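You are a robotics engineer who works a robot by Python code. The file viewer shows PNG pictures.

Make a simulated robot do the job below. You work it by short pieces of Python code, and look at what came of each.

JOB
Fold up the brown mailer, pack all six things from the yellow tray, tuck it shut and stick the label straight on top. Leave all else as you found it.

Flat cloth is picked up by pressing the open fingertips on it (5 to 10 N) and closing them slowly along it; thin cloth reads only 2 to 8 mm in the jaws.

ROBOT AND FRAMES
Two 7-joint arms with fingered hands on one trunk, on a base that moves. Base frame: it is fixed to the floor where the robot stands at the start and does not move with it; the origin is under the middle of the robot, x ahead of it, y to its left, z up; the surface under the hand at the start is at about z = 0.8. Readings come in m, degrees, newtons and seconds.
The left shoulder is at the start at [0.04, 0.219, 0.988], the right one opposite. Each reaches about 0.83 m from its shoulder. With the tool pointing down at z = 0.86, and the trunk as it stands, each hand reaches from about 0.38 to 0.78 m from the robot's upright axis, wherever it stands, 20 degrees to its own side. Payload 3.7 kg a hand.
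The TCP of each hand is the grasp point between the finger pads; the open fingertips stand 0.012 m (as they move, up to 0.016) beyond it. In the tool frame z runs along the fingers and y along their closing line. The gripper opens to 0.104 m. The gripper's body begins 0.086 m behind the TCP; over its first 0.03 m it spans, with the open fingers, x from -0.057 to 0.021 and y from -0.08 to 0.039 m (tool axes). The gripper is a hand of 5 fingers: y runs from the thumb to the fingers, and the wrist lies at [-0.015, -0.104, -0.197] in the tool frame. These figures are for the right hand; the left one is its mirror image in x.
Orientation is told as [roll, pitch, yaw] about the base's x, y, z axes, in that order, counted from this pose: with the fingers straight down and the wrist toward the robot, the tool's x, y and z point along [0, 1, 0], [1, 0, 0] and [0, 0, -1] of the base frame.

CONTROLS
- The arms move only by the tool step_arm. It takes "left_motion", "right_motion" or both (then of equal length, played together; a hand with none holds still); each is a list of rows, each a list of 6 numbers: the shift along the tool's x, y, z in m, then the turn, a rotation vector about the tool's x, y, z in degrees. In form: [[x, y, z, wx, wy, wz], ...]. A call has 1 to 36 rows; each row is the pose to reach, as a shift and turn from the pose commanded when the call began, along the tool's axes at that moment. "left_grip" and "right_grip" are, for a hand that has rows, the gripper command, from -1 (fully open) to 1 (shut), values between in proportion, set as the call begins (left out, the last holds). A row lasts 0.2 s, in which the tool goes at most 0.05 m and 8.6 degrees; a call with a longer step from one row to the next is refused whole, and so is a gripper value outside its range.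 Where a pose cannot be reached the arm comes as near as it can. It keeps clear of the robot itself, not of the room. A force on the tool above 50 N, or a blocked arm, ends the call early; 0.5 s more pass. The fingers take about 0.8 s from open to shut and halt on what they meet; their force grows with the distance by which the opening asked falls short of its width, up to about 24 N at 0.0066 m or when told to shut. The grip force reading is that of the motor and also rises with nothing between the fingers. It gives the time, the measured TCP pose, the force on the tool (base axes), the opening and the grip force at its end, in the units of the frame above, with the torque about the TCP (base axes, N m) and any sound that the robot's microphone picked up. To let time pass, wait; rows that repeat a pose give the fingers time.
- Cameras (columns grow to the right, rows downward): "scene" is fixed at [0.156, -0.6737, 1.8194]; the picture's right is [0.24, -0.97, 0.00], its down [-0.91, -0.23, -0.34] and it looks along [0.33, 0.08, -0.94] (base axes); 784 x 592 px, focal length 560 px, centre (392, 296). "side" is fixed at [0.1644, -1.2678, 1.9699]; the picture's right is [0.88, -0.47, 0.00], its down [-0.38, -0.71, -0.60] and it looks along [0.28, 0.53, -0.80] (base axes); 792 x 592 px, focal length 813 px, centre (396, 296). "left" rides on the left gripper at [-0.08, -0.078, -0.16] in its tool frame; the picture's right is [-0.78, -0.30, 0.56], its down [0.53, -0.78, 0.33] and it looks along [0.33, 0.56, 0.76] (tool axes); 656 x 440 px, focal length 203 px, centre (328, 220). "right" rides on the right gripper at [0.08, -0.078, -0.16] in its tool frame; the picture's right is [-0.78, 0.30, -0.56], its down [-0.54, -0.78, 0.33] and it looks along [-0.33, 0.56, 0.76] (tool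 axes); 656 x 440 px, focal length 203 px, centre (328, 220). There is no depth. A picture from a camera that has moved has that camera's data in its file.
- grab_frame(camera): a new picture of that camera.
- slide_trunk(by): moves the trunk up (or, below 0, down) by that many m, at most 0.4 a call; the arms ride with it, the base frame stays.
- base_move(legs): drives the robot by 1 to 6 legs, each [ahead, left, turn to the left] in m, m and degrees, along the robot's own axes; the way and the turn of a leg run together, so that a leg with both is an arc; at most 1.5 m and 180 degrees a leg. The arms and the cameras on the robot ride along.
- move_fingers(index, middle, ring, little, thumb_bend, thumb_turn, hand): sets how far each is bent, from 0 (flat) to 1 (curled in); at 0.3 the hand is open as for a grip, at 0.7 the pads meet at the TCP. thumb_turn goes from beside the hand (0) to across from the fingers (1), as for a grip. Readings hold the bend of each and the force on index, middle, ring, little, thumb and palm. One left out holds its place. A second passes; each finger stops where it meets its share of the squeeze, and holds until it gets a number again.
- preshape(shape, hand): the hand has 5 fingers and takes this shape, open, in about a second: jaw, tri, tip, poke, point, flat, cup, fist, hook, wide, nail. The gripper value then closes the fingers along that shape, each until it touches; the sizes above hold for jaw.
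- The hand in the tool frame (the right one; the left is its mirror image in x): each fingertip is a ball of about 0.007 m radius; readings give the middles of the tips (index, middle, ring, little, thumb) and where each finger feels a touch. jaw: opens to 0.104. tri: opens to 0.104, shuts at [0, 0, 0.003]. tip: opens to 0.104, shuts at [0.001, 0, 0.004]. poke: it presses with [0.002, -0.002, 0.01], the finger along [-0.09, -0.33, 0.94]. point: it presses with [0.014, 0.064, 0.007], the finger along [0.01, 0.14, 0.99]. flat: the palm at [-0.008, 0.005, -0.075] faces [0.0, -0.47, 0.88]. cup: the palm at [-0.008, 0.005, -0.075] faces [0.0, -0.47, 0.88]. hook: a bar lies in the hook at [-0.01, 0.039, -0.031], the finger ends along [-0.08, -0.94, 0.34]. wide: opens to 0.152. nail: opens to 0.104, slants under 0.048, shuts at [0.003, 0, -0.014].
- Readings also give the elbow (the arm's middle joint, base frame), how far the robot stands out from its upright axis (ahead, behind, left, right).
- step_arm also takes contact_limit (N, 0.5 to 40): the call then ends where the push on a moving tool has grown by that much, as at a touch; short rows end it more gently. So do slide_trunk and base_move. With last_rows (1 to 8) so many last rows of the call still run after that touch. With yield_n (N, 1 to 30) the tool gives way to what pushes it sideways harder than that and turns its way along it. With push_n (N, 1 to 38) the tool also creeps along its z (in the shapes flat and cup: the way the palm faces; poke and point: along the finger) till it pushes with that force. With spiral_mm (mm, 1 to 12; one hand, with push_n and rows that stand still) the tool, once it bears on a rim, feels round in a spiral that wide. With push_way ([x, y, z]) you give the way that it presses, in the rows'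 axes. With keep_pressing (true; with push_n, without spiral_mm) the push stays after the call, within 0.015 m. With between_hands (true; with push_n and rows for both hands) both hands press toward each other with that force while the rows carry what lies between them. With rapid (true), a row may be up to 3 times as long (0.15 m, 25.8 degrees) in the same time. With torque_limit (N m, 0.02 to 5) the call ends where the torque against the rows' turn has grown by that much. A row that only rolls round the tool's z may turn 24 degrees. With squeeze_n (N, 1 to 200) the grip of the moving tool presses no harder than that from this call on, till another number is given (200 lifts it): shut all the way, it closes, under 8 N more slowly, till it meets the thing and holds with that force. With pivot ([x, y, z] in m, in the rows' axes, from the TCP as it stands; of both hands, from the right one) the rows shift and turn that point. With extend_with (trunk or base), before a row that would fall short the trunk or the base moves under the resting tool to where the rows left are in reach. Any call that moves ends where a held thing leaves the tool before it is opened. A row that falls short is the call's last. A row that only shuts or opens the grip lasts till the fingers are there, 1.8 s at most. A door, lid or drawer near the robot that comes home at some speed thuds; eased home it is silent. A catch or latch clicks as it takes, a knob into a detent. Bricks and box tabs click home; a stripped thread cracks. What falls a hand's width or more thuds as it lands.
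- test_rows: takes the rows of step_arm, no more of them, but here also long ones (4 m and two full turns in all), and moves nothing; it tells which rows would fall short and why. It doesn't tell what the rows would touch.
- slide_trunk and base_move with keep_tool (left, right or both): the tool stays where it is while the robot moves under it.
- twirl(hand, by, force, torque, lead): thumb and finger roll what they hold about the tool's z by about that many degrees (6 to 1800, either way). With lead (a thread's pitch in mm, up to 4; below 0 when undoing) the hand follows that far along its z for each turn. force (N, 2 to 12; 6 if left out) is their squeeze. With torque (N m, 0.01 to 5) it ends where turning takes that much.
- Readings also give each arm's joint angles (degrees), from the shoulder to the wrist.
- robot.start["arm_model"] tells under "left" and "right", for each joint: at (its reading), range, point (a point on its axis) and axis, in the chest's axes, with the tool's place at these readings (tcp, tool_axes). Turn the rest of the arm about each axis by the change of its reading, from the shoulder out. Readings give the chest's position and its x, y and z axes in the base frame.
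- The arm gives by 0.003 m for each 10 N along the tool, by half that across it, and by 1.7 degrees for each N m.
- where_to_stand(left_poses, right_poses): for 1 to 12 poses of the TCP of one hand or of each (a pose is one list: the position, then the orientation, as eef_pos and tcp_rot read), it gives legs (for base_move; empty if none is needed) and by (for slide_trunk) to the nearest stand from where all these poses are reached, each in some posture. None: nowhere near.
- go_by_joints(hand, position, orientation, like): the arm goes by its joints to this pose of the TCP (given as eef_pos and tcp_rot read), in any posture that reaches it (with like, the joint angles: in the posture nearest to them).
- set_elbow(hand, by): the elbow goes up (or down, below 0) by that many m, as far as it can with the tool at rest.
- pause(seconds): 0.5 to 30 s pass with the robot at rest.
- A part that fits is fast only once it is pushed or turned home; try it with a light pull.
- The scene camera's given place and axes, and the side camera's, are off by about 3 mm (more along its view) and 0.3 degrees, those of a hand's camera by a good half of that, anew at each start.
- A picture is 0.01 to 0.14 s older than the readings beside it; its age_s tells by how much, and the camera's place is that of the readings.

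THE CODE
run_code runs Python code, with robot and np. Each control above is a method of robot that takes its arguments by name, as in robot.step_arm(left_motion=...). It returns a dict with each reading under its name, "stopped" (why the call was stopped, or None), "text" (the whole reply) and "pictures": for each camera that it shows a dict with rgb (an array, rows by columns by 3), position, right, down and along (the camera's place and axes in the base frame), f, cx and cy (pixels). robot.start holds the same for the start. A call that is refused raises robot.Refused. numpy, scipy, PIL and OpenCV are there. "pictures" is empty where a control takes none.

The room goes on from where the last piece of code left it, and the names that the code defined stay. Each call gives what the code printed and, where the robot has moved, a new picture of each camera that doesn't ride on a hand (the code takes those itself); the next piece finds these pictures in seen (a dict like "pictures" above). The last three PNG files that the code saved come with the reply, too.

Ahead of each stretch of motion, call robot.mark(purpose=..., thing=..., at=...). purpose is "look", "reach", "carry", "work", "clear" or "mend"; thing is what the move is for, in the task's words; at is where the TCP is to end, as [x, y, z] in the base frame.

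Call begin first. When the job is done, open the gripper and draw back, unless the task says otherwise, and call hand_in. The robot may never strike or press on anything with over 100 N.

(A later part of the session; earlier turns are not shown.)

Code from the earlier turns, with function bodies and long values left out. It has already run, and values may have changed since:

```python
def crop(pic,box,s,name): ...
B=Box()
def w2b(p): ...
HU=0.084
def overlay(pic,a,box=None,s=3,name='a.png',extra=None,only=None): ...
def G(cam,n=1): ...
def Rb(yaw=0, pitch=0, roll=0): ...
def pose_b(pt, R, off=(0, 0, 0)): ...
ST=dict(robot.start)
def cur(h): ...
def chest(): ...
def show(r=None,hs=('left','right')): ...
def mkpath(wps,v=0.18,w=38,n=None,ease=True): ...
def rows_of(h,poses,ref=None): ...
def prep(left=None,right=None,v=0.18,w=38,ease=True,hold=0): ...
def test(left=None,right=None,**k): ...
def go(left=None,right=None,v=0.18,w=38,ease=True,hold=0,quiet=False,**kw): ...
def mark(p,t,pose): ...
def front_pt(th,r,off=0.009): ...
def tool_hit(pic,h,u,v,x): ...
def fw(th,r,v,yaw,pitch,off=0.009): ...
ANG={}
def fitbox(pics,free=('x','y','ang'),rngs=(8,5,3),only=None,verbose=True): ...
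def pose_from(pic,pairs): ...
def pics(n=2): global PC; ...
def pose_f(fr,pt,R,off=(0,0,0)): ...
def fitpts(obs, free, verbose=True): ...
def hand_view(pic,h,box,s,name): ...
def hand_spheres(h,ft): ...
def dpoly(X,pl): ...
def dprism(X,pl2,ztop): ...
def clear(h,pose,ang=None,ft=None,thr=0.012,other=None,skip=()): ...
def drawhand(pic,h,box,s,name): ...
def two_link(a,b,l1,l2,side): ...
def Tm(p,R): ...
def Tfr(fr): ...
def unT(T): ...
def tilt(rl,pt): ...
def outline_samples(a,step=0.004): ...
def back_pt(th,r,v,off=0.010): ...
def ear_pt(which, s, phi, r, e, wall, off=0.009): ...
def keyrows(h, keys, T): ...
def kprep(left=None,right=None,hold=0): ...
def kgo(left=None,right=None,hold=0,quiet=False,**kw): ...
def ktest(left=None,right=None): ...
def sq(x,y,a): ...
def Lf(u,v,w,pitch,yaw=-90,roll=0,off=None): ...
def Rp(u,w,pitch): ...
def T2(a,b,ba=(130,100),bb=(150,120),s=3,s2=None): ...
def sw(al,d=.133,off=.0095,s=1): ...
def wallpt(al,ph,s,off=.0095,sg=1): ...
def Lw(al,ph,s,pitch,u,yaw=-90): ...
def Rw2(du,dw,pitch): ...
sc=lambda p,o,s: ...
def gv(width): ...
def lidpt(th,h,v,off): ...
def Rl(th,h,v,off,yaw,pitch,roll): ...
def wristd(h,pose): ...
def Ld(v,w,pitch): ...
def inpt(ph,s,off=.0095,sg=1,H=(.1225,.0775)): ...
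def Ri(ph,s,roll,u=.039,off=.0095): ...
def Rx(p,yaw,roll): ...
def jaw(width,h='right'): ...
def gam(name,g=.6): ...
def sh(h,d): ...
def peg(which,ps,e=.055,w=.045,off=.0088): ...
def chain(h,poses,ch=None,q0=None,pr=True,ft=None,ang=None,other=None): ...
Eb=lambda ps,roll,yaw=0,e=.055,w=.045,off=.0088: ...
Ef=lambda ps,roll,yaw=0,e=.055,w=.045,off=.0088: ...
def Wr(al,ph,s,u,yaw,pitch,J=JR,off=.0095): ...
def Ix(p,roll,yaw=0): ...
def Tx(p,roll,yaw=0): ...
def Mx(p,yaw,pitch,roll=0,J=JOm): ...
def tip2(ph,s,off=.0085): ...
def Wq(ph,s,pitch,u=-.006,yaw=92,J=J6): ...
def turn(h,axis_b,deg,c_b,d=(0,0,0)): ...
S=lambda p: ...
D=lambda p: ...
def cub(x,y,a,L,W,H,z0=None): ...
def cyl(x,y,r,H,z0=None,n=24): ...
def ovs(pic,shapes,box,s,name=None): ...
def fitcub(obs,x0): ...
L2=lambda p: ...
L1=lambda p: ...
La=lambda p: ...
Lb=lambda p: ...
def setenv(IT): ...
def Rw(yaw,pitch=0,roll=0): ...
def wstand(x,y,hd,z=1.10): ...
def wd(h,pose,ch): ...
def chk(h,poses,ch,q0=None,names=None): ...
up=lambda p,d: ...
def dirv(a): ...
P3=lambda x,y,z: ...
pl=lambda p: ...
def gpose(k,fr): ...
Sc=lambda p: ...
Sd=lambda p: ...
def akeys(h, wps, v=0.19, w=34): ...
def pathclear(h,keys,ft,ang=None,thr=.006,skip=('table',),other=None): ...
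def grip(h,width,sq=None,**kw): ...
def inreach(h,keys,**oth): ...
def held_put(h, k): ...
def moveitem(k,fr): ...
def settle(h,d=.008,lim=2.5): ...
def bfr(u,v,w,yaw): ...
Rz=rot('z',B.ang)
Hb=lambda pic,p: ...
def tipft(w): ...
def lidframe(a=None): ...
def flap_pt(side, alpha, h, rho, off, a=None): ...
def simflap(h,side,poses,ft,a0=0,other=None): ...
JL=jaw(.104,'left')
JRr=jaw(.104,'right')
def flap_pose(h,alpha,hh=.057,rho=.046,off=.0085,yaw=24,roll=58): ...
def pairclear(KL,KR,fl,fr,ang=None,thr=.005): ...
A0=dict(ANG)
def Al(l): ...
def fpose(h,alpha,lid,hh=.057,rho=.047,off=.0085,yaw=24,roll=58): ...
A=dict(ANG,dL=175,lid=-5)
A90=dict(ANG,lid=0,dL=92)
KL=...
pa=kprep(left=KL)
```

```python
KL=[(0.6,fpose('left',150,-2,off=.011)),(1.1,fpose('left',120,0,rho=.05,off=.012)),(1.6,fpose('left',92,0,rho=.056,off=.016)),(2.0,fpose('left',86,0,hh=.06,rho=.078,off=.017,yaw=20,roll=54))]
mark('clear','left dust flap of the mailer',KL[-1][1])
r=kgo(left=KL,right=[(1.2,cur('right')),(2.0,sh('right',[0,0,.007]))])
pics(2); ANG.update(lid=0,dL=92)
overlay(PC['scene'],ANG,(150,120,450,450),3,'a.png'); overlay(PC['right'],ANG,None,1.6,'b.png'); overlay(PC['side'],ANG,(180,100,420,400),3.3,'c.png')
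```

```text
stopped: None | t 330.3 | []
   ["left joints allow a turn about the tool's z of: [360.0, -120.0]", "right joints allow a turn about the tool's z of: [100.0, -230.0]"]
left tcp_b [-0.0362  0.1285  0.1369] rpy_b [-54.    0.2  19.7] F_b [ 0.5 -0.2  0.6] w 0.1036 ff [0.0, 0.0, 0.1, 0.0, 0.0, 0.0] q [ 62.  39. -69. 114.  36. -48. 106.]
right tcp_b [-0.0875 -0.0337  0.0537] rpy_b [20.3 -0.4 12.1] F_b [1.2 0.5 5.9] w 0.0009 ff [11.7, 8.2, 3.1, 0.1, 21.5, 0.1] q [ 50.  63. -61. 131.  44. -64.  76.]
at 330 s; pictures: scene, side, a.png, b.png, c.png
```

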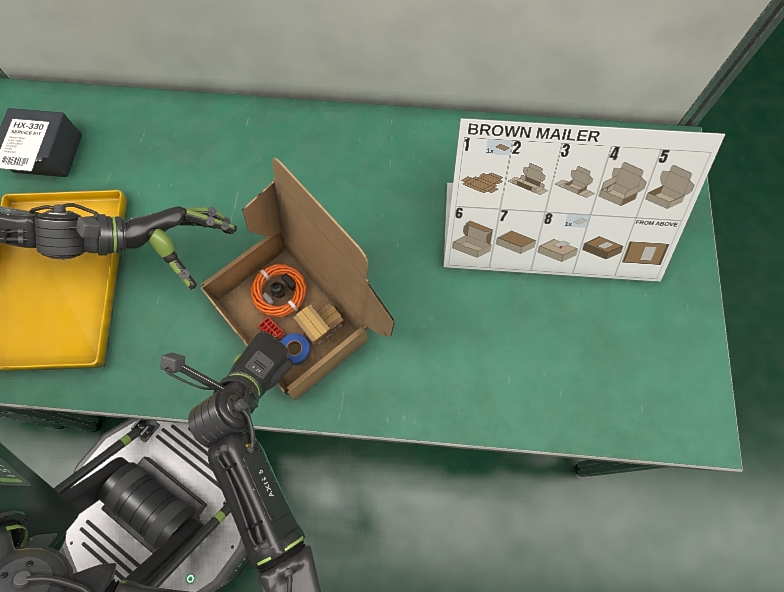

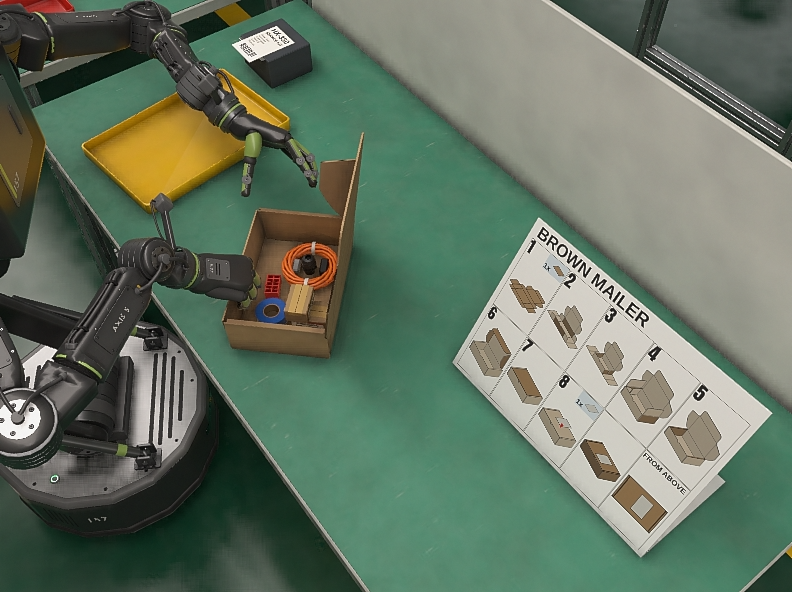

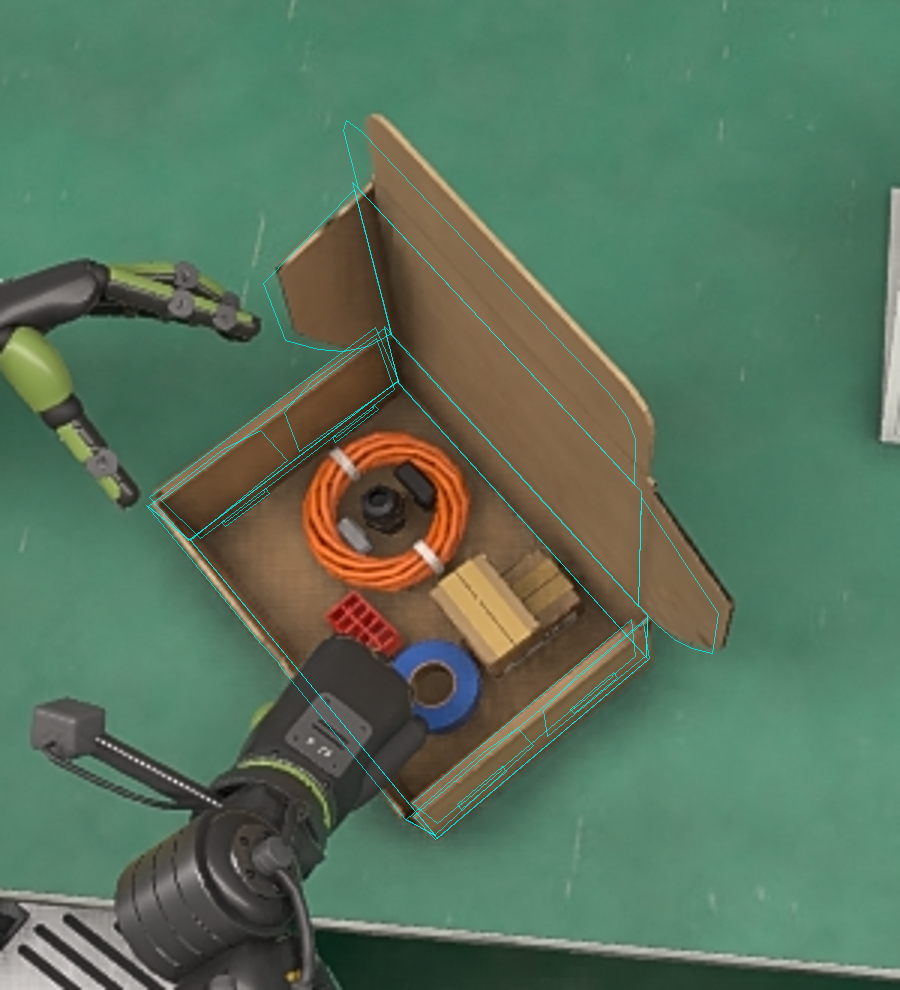

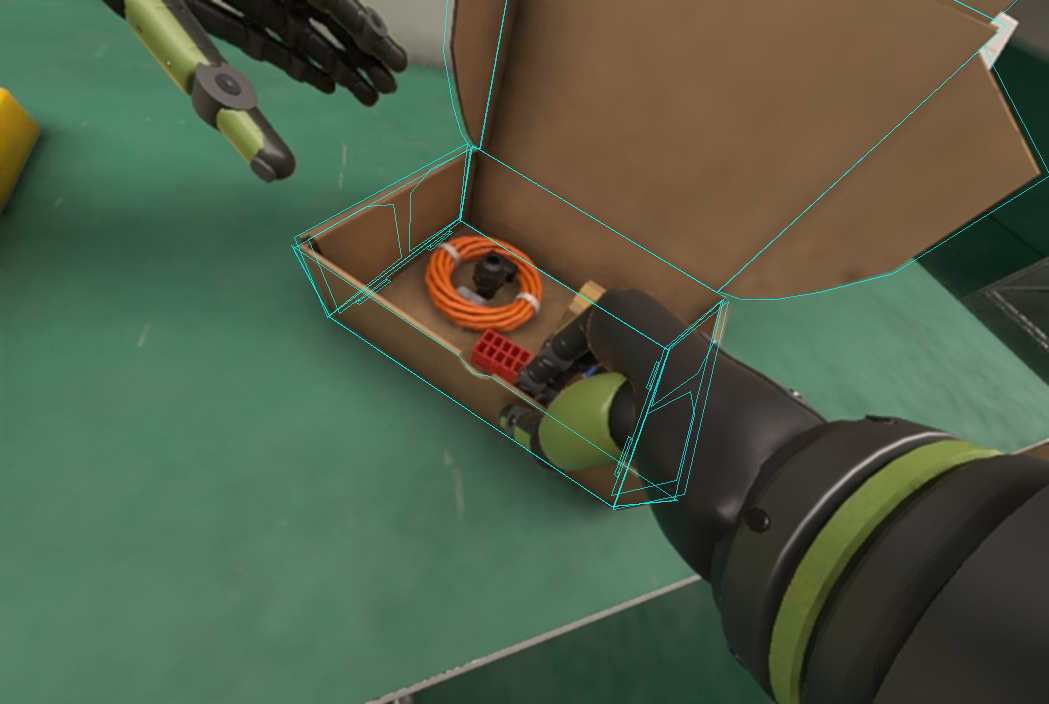

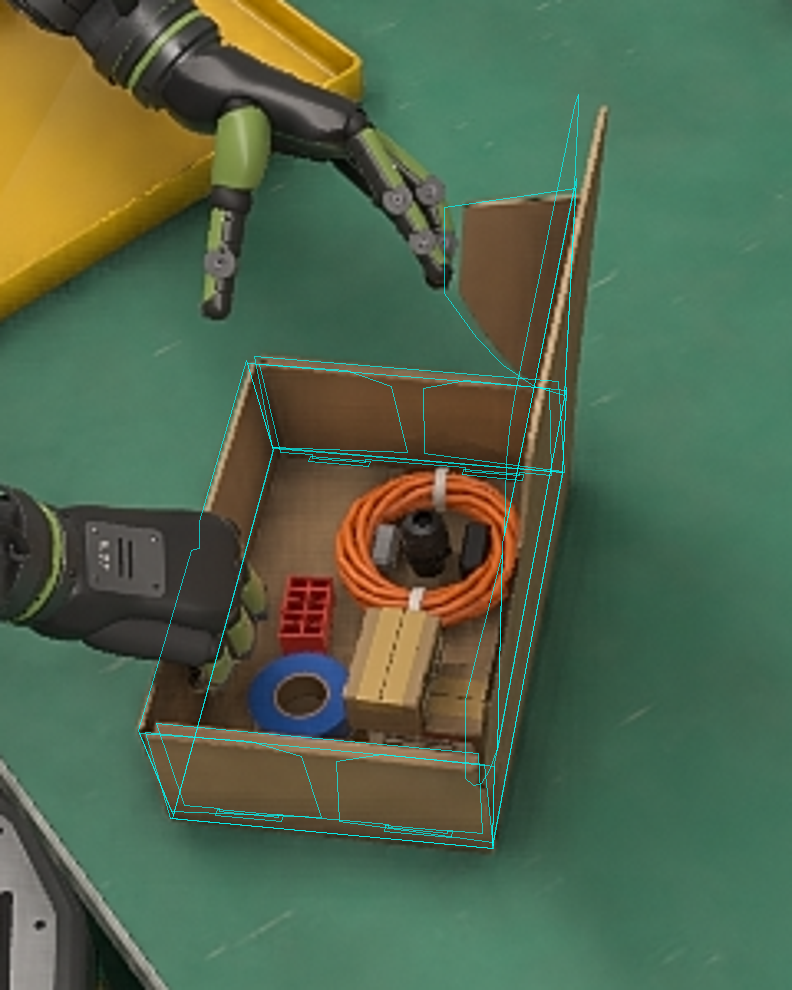

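```python
Rr_=lambda p:np.array(p)/1.6
fitpts([(PC['scene'],'dL',5,Sc((278,270))),(PC['scene'],'dL',4,Sc((295,330))),(PC['side'],'dL',5,Sd((464,205))),(PC['side'],'dL',4,Sd((462,296))),(PC['side'],'dL',6,Sd((578,197))),(PC['scene'],'dL',6,Sc((372,187))),(PC['right'],'dL',4,Rr_((452,42))),(PC['scene'],'dR',5,Sc((733,604))),(PC['right'],'dR',5,Rr_((1040,174))),(PC['right'],'dR',4,Rr_((888,271))),(PC['scene'],'lid',1,Sc((654,482)))],['lid','dL','dR'])
HOLD_L=pose_b([-.0885,.035,.056],Rb(-12,0,-20))
RS=[fpose('right',0,-3,rho=.10,off=.005),fpose('right',0,-3,rho=.075,off=.021),fpose('right',0,-3,rho=.053,off=.019)]
KR=[(0.4,sh('right',[0,0,.004])),(1.0,sh('right',[0,-.012,.055])),(2.0,pose_b([-.04,-.15,.135],Rb(-6,0,40))),(3.0,RS[0]),(3.6,RS[1]),(4.2,RS[2])]
KL=[(1.0,pose_b([-.065,.11,.135],Rb(8,0,-42))),(2.6,up(HOLD_L,.055)),(3.6,HOLD_L)]
pairclear(KL,KR,jaw(.034,'left'),JRr,thr=.003)
if inreach('left',KL,right=KR):
    mark('reach','right dust flap of the mailer',RS[2])
    r=kgo(left=KL,right=KR,left_grip=gv(.034),right_grip=-1)
pics(2)
overlay(PC['scene'],ANG,(150,120,450,450),3,'a.png'); overlay(PC['right'],ANG,None,1.6,'b.png'); overlay(PC['left'],ANG,None,1.6,'c.png')
```

```text
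{'lid': -3.3, 'dL': 93.2, 'dR': 3.7} [-0.6  1.1 -1.   1.7 -1.3  0.3 -2.9 -1.3  4.8 -1.8 -1.2 -2.  -0.9  1.1
 -0.5 -0.4  0.3 -2.5  2.7 -1.   0.7 -0.6]
21 rows: every row is in reach
stopped: None | t 335.1 | []
   ["left joints allow a turn about the tool's z of: [30.0, -140.0]", "right joints allow a turn about the tool's z of: [130.0, -360.0]"]
left tcp_b [-0.089   0.0328  0.0548] rpy_b [-20.   -0.3 -12. ] F_b [ 0.4  0.3 -0.3] w 0.034 ff [0.1, 0.0, 0.1, 0.0, 0.0, 0.1] q [ 76.  21. -88. 106.  50. -58.  74.]
right tcp_b [ 0.0611 -0.1533  0.1234] rpy_b [ 57.4   0.1 -24.3] F_b [ 0.2 -1.4  0. ] w 0.0975 ff [1.9, 0.0, 0.1, 0.1, 0.0, 0.1] q [ 49.  80. -62. 114.  30. -28. 125.]
at 335 s; pictures: scene, side, a.png, b.png, c.png
```

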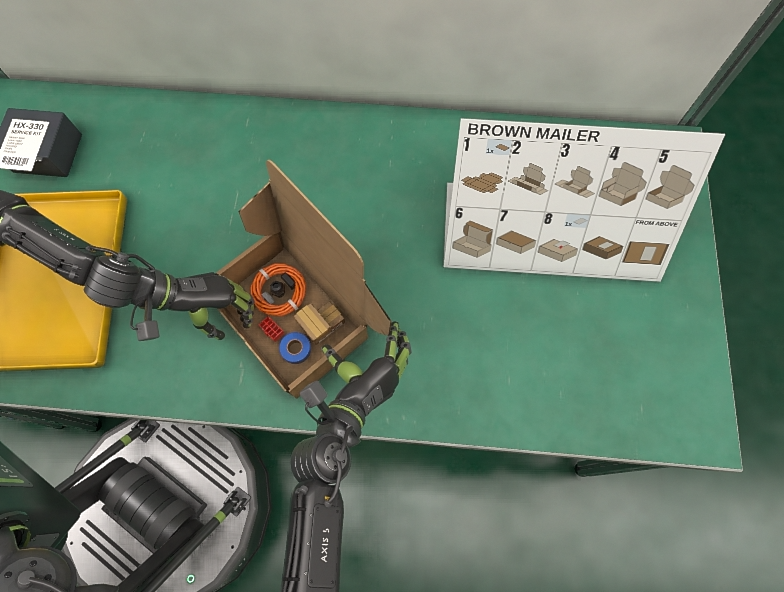

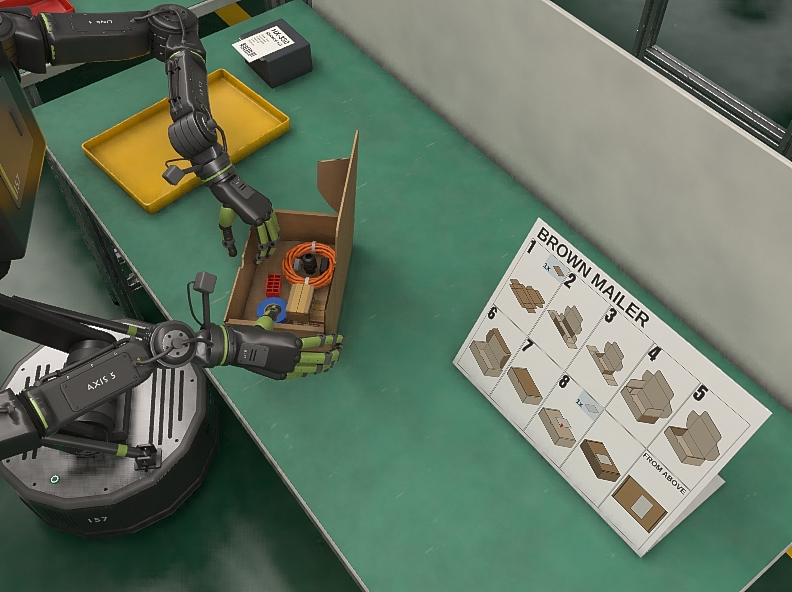

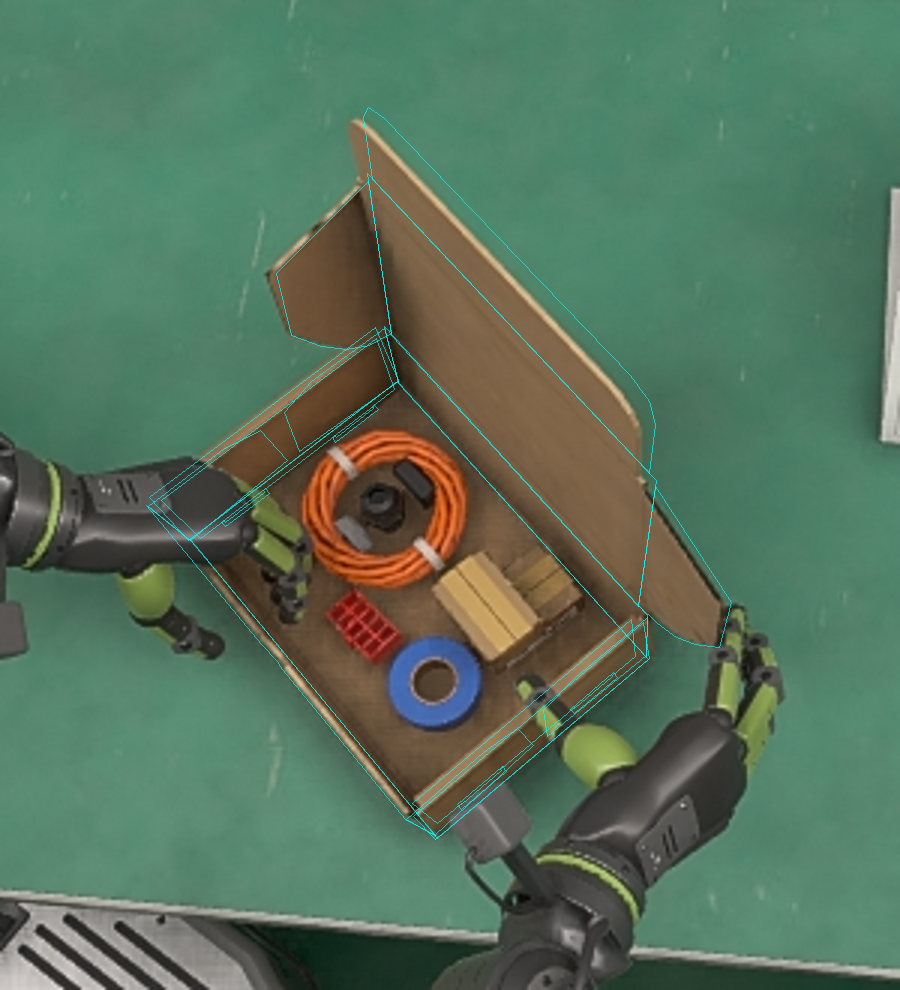

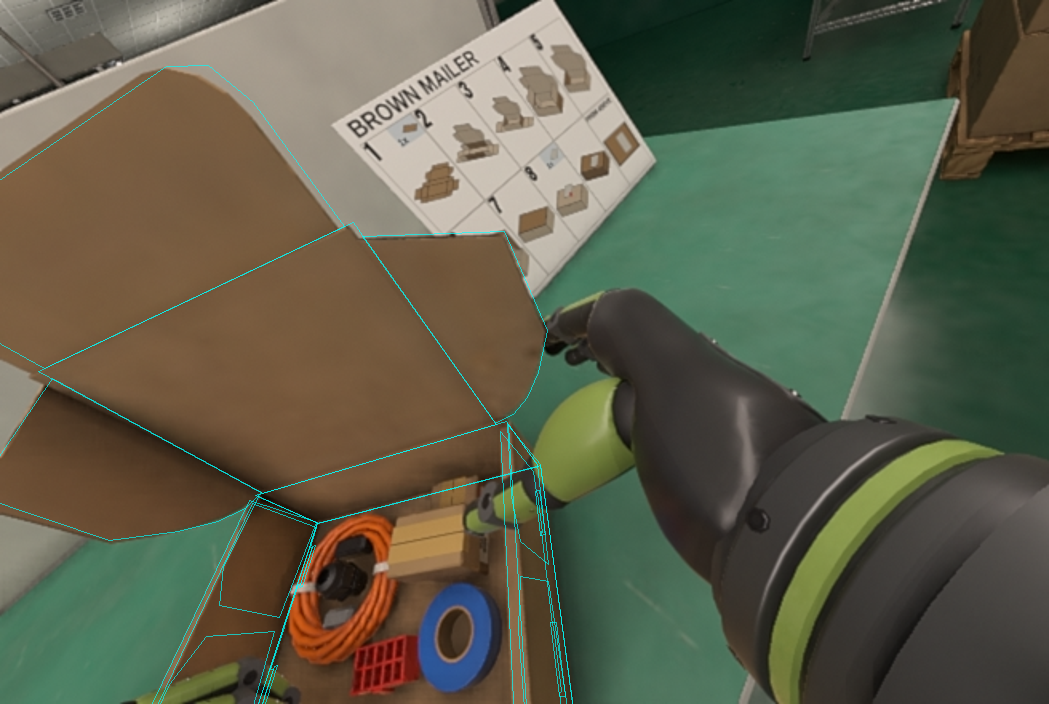

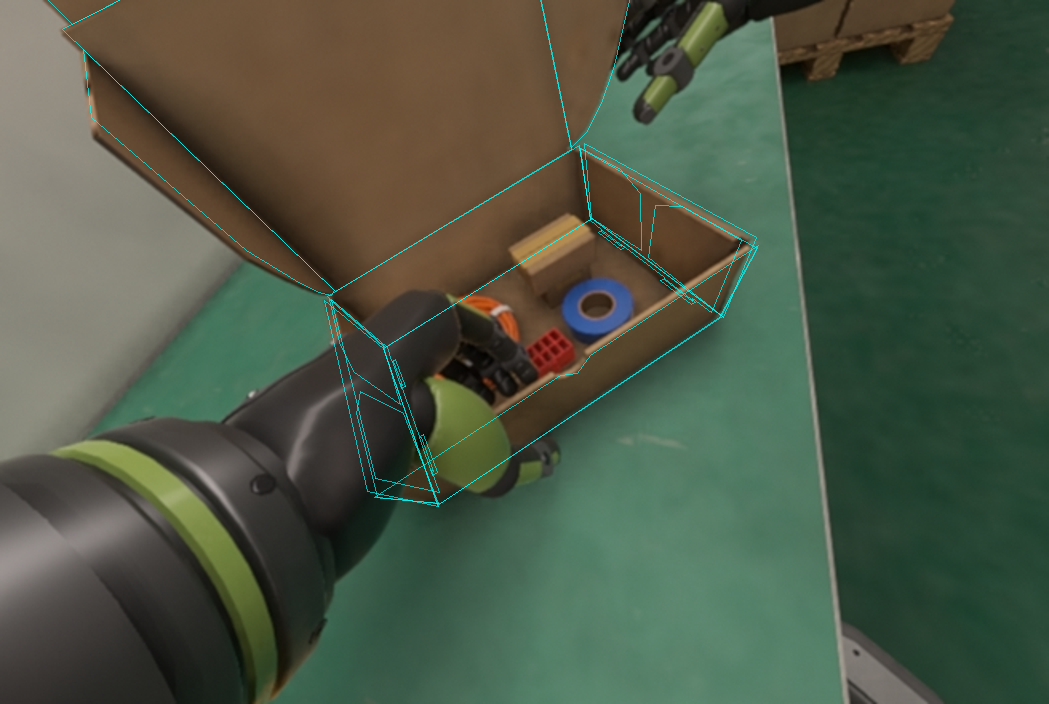

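```python
print(ST['right_fingertips'],ST['right_touch'])
p,R=cur('right'); Ti=np.linalg.inv(lidframe(dict(ANG,lid=-1.5)))
for x in list(ST['right_fingertips'][:3])+[ST['right_touch'][0]]: print(np.round((Ti@np.r_[w2b(p+R@np.array(x)),1])[:3]-[.1595,-.118,0],4))
crop(G('right',3),(290,150,410,270),7,'a.png'); crop(G('scene',3),(350,300,430,380),10,'b.png')
```

```text
[[0.0061, 0.0584, 0.0026], [-0.0111, 0.059, 0.0044], [-0.0276, 0.0588, 0.0001], [-0.0414, 0.0551, -0.0177], [0.0007, -0.0596, 0.0024]] [[0.0121, 0.0435, -0.0211], None, None, None, None]
[ 0.0543 -0.0543 -0.0213]
[ 0.0386 -0.0616 -0.0203]
[ 0.0265 -0.0729 -0.0162]
[ 0.0699 -0.0634  0.0008]
at 335 s; pictures: a.png, b.png
```

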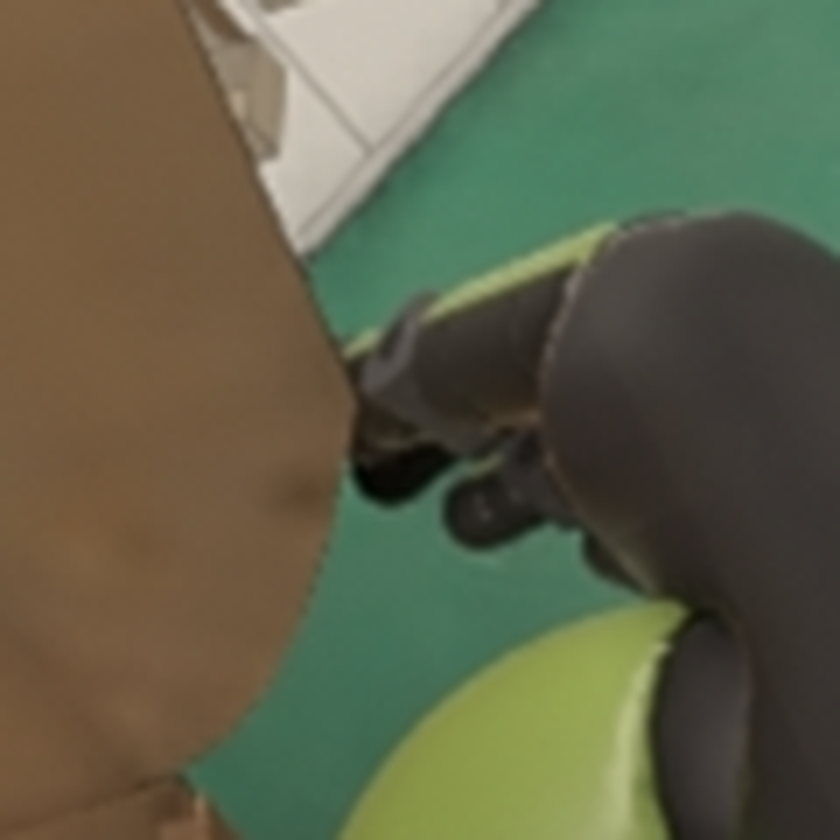

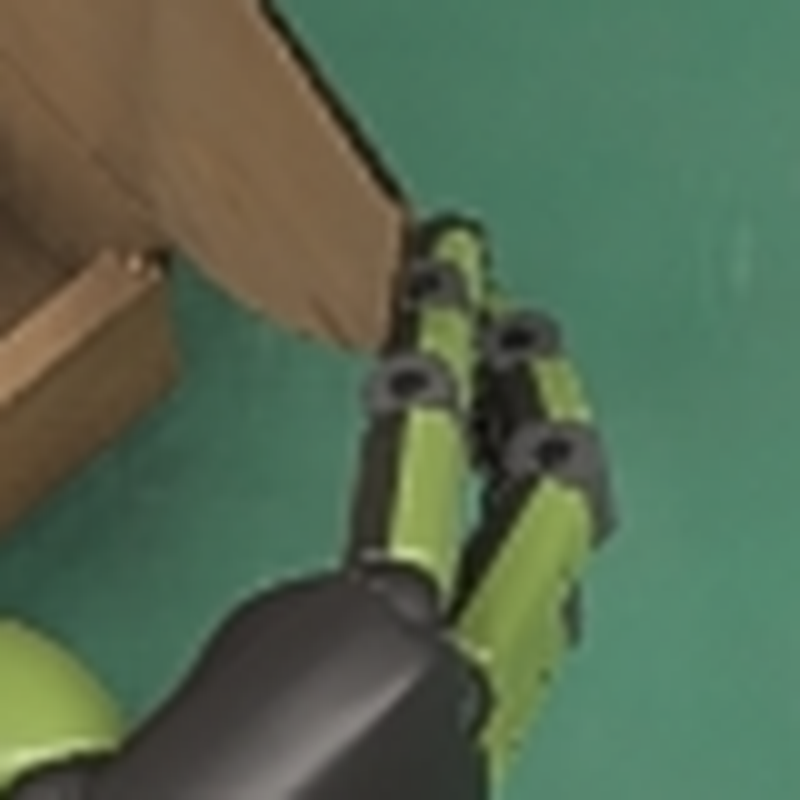

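```python
B.O[:2]+=(Rz@np.array([0,.0022,0]))[:2]
mark('work','right dust flap of the mailer',fpose('right',178,-8))
r=kgo(left=[(0.6,sh('left',[.0005,0,0])),(1.2,sh('left',[.0005,0,0])),(1.8,sh('left',[.0005,0,-.012]))],left_grip=1,squeeze_n=200); print(ST['left_fingertips'])
if ST['left_ft_force'][2]>9:
    f=lambda a,l,**k:fpose('right',a,l,hh=.058,**k)
    KR=[(0.5,f(0,-1)),(0.9,f(15,2)),(1.3,f(30,4)),(1.7,f(47,4)),(2.1,f(66,3)),(2.5,f(87,2)),(2.95,f(110,0)),(3.4,f(134,-3)),(3.9,f(157,-5,rho=.048)),(4.6,f(178,-8,rho=.048))]
    r=kgo(right=KR,hold=1); show(None,('left',)); print(ST['right_touch'])
pics(2); A=dict(ANG,dR=174,lid=-9)
overlay(PC['scene'],A,(150,120,450,450),3,'a.png'); overlay(PC['right'],A,None,1.6,'b.png'); overlay(PC['left'],A,None,1.6,'c.png')
```

```text
stopped: None | t 338.8 | []
   ["left joints allow a turn about the tool's z of: [30.0, -140.0]"]
left tcp_b [-0.0875  0.0313  0.0545] rpy_b [-20.3  -1.1 -12.2] F_b [-1.8  1.7 14.4] w 0.0003 ff [12.1, 6.0, 3.5, 0.0, 22.9, 0.0] q [ 76.  21. -88. 106.  49. -57.  74.]
[[-0.0034, 0.0086, 0.0046], [0.0103, 0.0072, 0.0025], [0.0267, 0.0022, -0.0004], [0.0428, 0.0056, -0.0117], [-0.0013, -0.0041, 0.0015]]
stopped: None | t 344.5 | []
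   ["right joints allow a turn about the tool's z of: [100.0, -360.0]"]
right tcp_b [ 0.0346 -0.051   0.1308] rpy_b [ 57.9  -0.  -23.9] F_b [-1.9  0.7  0.1] w 0.0969 ff [2.3, 0.0, 0.0, 0.0, 0.0, 0.0] q [ 49.  65. -59. 122.  20. -48. 131.]
left tcp_b [-0.0853  0.0316  0.0521] rpy_b [-20.3  -1.  -12. ] F_b [-1.   2.9 14.2] w 0.0004 ff [17.0, 5.1, 2.5, 0.0, 23.9, 0.1] q [ 76.  21. -88. 106.  49. -57.  74.]
[[0.0092, 0.0637, 0.0079], None, None, None, None]
at 345 s; pictures: scene, side, a.png, b.png, c.png
```

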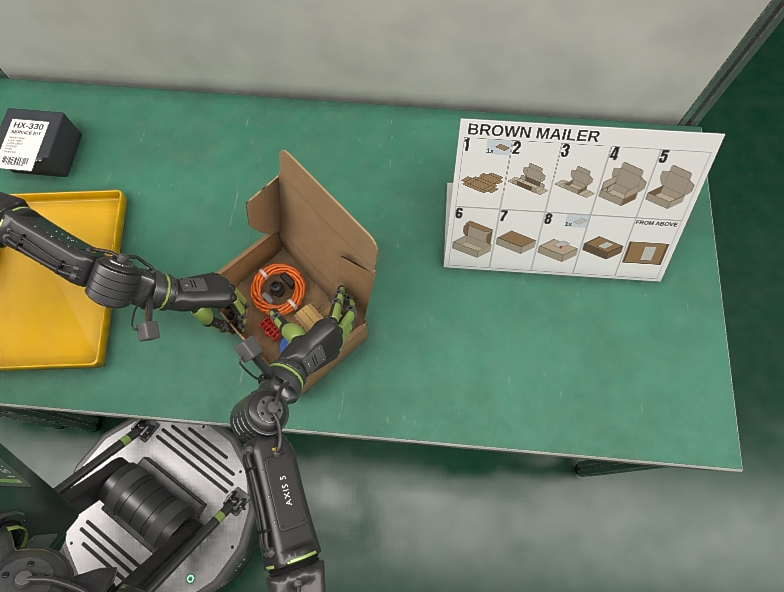

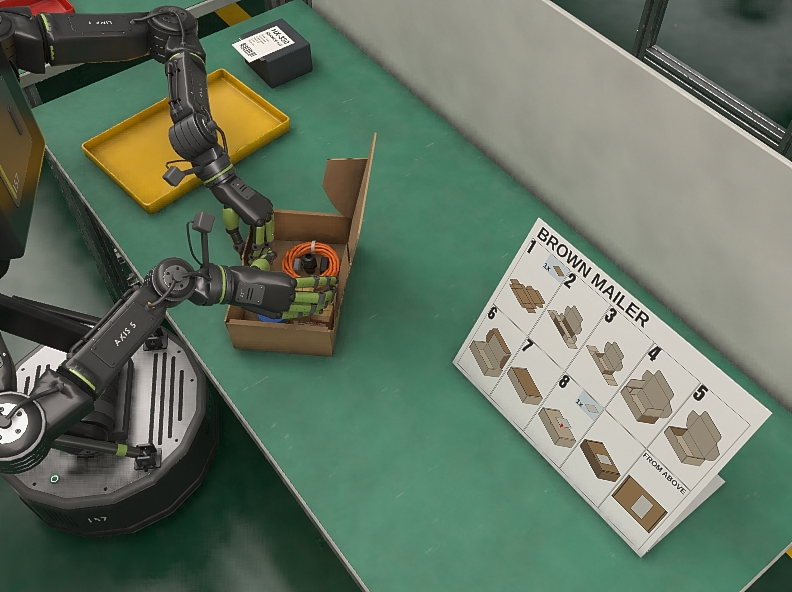

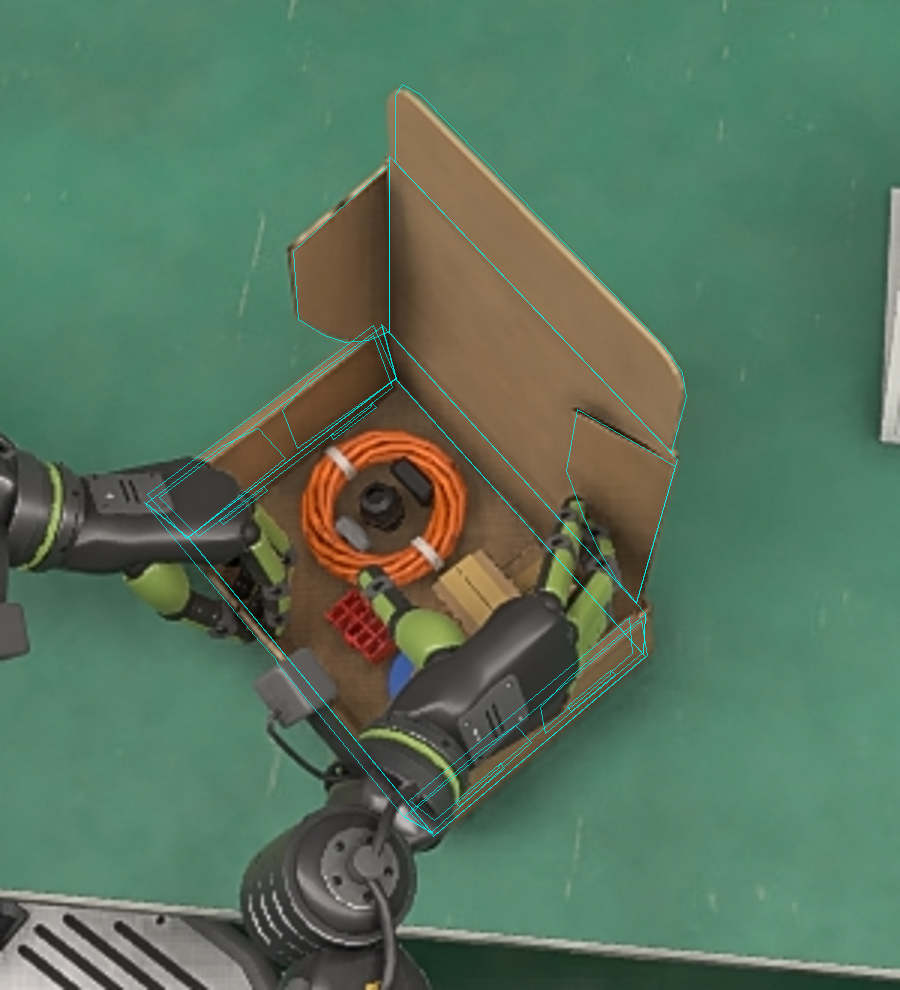

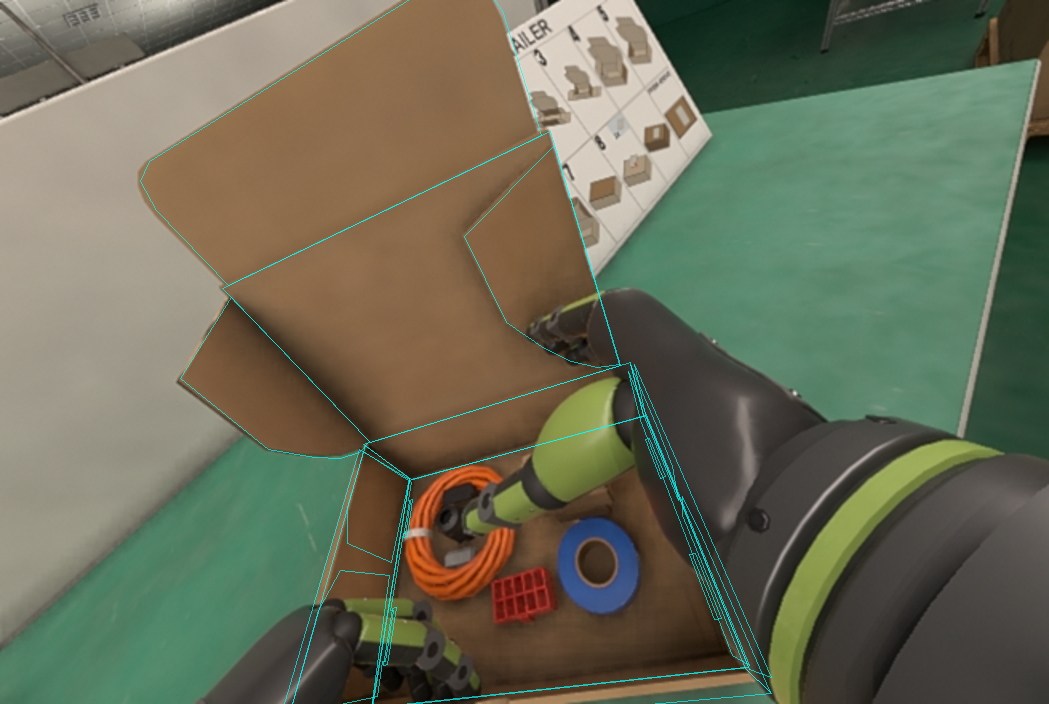

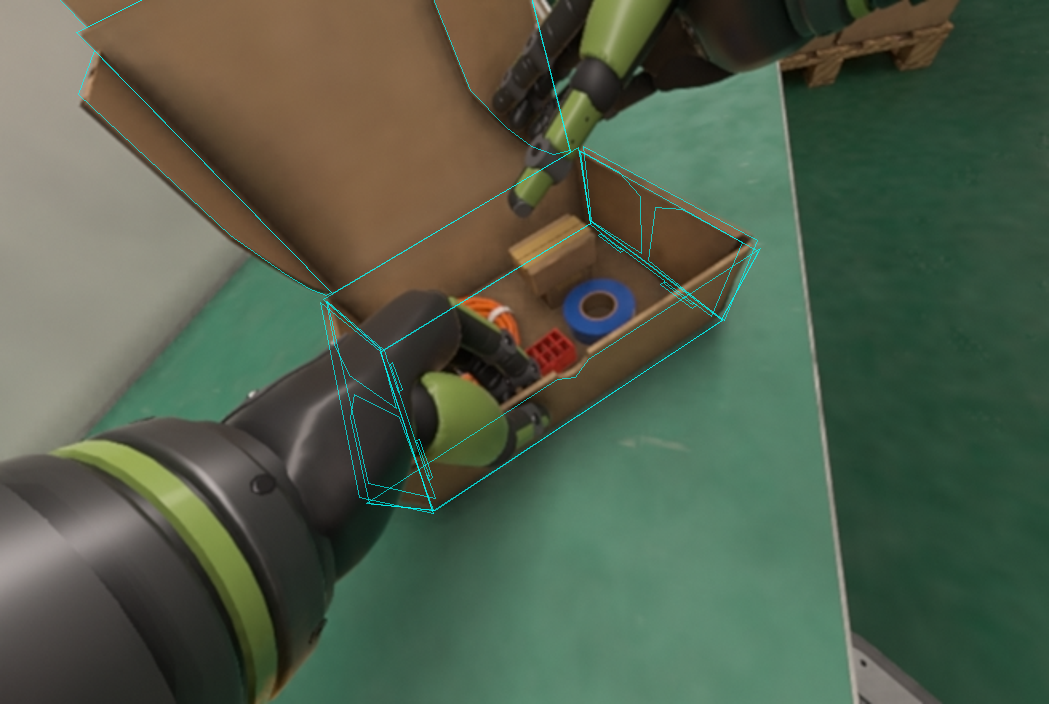

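```python
ANG.update(dR=174,lid=-9,dL=92)
Lf=lambda p:np.array(p)/1.6
fitpts([(PC['scene'],'dL',5,Sc((289,248))),(PC['scene'],'dL',6,Sc((385,166))),(PC['scene'],'dR',5,Sc((577,410))),(PC['scene'],'oR',2,Sc((652,611))),(PC['scene'],'lid',2,Sc((387,160))),(PC['scene'],'lid',1,Sc((676,456))),(PC['left'],'front',1,Lf((752,240))),(PC['left'],'back',1,Lf((577,146))),(PC['right'],'dL',5,Lf((177,381))),(PC['right'],'dL',4,Lf((265,449))),(PC['right'],'back',2,Lf((363,445))),(PC['side'],'front',1,(224.3,321.5)),(PC['side'],'front',5,(255.5,210))],['x','y','ang','lid','dL'])
print(B.O,B.ang)
overlay(PC['scene'],ANG,(150,120,450,450),3,'a.png'); overlay(PC['side'],ANG,(180,100,420,400),3.3,'c.png')
def lidgeo(phi,th):
    # phi: lid from the vertical, th: tuck fold. returns crease, tuck direction, tuck's outer normal (u,w)
    b=np.radians(ANG['back']); Hh=np.array([HU+.0755*np.cos(b),.0755*np.sin(b)]); f=np.radians(phi); s=np.radians(phi+th)
    return Hh+.1645*np.array([-np.sin(f),np.cos(f)]),np.array([-np.sin(s),np.cos(s)]),np.array([np.cos(s),np.sin(s)])
def angs(phi,th,**k): return dict(ANG,lid=phi+90-ANG['back'],tuck=th,**k)
VT=.02
def tuck_pose(phi,th,pitch=-12,l=.046,extra=0,v=None):
    C,t,n=lidgeo(phi,th); dl=np.radians(66+pitch); d=np.array([np.cos(dl),-np.sin(dl)]); nf=np.array([np.sin(dl),np.cos(dl)])
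    if phi+th<90-(66+pitch): x=C+.07*t+.0013*n+(.0075+extra)*nf+(.07-l)*d
    else: x=C+l*t+(.0088+extra)*n
    return pose_b([x[0],VT if v is None else v,x[1]],Rb(0,pitch,0),JL[0])
def back_pose(alpha,phi,hh=.122,**k): return fpose('right',alpha,phi+90-ANG['back'],hh=hh,roll=68,**k)
plan=[(-9,0,-12,115,.012),(-6,3,-12,150,0),(-2,10,-12,175,0),(0,25,-12,176,0),(1,45,-14,176,0),(2,62,-18,176,0),(3,75,-22,176,0),(8,84,-25,130,0),(12,88,-27,92,0),(25,88,-29,None,0),(45,88,-31,None,0),(60,98,-31,None,0),(69,98,-31,None,0)]
for phi,th,pi,al,ex in plan:
    A=angs(phi,th,dR=al or 93); pl_=tuck_pose(phi,th,pi,extra=ex); pr=back_pose(al,phi-3,hh=.122 if al>140 or th<5 else .105) if al else None
    print(phi,th,np.round(w2b(pl_[0]),3),wristd('left',pl_),clear('left',pl_,A,JL,thr=.006,other=(pr,JRr) if pr else None),'| R',clear('right',pr,A,JRr,thr=.008) if pr else '')
chk('left',[cur('left')]+[tuck_pose(a,b,c) for a,b,c,_,_ in plan[::2]],chest()); chk('right',[cur('right'),back_pose(115,-8),back_pose(176,0),back_pose(92,9,hh=.1)],chest())
```

```text
{'x': 211.2, 'y': -200.6, 'ang': -33.3, 'lid': -7.7, 'dL': 90.4} [-0.1  0.5  0.6 -0.5  0.7 -1.2 -1.2  0.9 -0.2 -1.3  1.2 -0.   1.6  0.8
 -1.4  0.1 -0.3  0.8  1.   1.3  0.8 -1.5  1.1  0.3  0.4 -0.7]
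[ 0.42247618 -0.4012639   0.8025    ] -33.26117650234578
-9 0 [0.099 0.026 0.289] 0.573  | R dR:{'indextip': -3, 'middletip': 1}
-6 3 [0.074 0.026 0.284] 0.549  | R dR:{'indextip': -6, 'middletip': -3, 'ringtip': 3}
-2 10 [0.049 0.026 0.285] 0.527  | R lid:{'indextip': -3, 'middletip': -1, 'middle': 1} dR:{'indextip': -7, 'middletip': -5, 'ringtip': -1}
0 25 [0.023 0.026 0.279] 0.503 tuck:{'middletip': 4, 'indextip': 4} | R lid:{'indextip': -3, 'middletip': -1, 'middle': 1} dR:{'indextip': -7, 'middletip': -4, 'index': -1}
1 45 [0.002 0.026 0.267] 0.475 tuck:{'middletip': -1, 'indextip': 0, 'ringtip': 2} | R lid:{'indextip': -3, 'middletip': -1, 'middle': 1} dR:{'indextip': -7, 'middletip': -4, 'index': -1}
2 62 [-0.01   0.026  0.252] 0.449 tuck:{'middletip': -1, 'indextip': 0, 'ringtip': 3} | R lid:{'indextip': -3, 'middletip': -1, 'index': 1} dR:{'indextip': -7, 'middletip': -4, 'index': -1}
3 75 [-0.018  0.026  0.238] 0.428 tuck:{'middletip': -1, 'indextip': 0, 'ringtip': 3} | R lid:{'indextip': -3, 'middletip': 0, 'index': 1} dR:{'indextip': -7, 'middletip': -3, 'index': -1}
8 84 [-0.034  0.026  0.223] 0.405 tuck:{'middletip': -1, 'indextip': 0, 'ringtip': 3} | R dR:{'indextip': -4, 'middletip': 3, 'index': 7}
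12 88 [-0.045  0.026  0.213] 0.39 tuck:{'middletip': -1, 'indextip': 0, 'ringtip': 3} | R dR:{'indextip': 0, 'middletip': 5}
25 88 [-0.079  0.026  0.189] 0.357 tuck:{'middletip': -1, 'indextip': 0, 'ringtip': 3} | R 
45 88 [-0.118  0.026  0.139] 0.327 tuck:{'middletip': -1, 'indextip': 0, 'ringtip': 3} | R 
60 98 [-0.13   0.026  0.09 ] 0.33 tuck:{'middletip': -1, 'indextip': 0, 'ringtip': 2} | R 
69 98 [-0.135  0.026  0.064] 0.336 tuck:{'middletip': -1, 'indextip': 0, 'ringtip': 1} | R 
0 [ 75.  21. -88. 105.  49. -57.  74.] err 0.0000 0.402 elbow [ 0.33  0.31 -0.08] wrist [ 0.38  0.03 -0.08]
1 [104.  -9. -82.  53.  59. -72.  54.] err 0.0001 0.562 elbow [0.34 0.15 0.08] wrist [ 0.48 -0.1   0.15]
2 [105.  -4. -82.  68.  59. -77.  62.] err 0.0000 0.527 elbow [0.34 0.18 0.08] wrist [ 0.44 -0.09  0.15]
3 [104.   2. -83.  85.  55. -82.  73.] err 0.0000 0.475 elbow [0.35 0.21 0.08] wrist [ 0.39 -0.08  0.13]
4 [102.   5. -88.  98.  44. -83.  85.] err 0.0000 0.428 elbow [0.35 0.23 0.07] wrist [ 0.35 -0.07  0.08]
5 [100.   6. -93. 108.  35. -88.  94.] err 0.0000 0.39 elbow [0.35 0.23 0.05] wrist [ 0.31 -0.06  0.03]
6 [  93.    3. -103.  123.   21. -101.  109.] err 0.0000 0.327 elbow [0.36 0.22 0.01] wrist [ 0.23 -0.04 -0.05]
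7 [  86.    0. -114.  121.   12. -102.  115.] err 0.0000 0.336 elbow [ 0.36  0.2  -0.03] wrist [ 0.22 -0.04 -0.13]
0 [ 49.  65. -59. 122.  20. -48. 131.] err 0.0000 0.331 elbow [ 0.16 -0.5  -0.09] wrist [ 0.35 -0.28 -0.08]
1 [ 45.  79. -53. 129.  19. -37. 142.] err 0.0000 0.298 elbow [ 0.1  -0.53 -0.04] wrist [ 0.31 -0.32 -0.05]
2 [ 48.  70. -54. 126.  19. -43. 138.] err 0.0000 0.313 elbow [ 0.14 -0.51 -0.07] wrist [ 0.34 -0.29 -0.05]
3 [ 32.  86. -51. 133.  -0. -33. 159.] err 0.0002 0.278 elbow [ 0.07 -0.53 -0.02] wrist [ 0.28 -0.33 -0.08]
at 345 s; pictures: a.png, c.png
```

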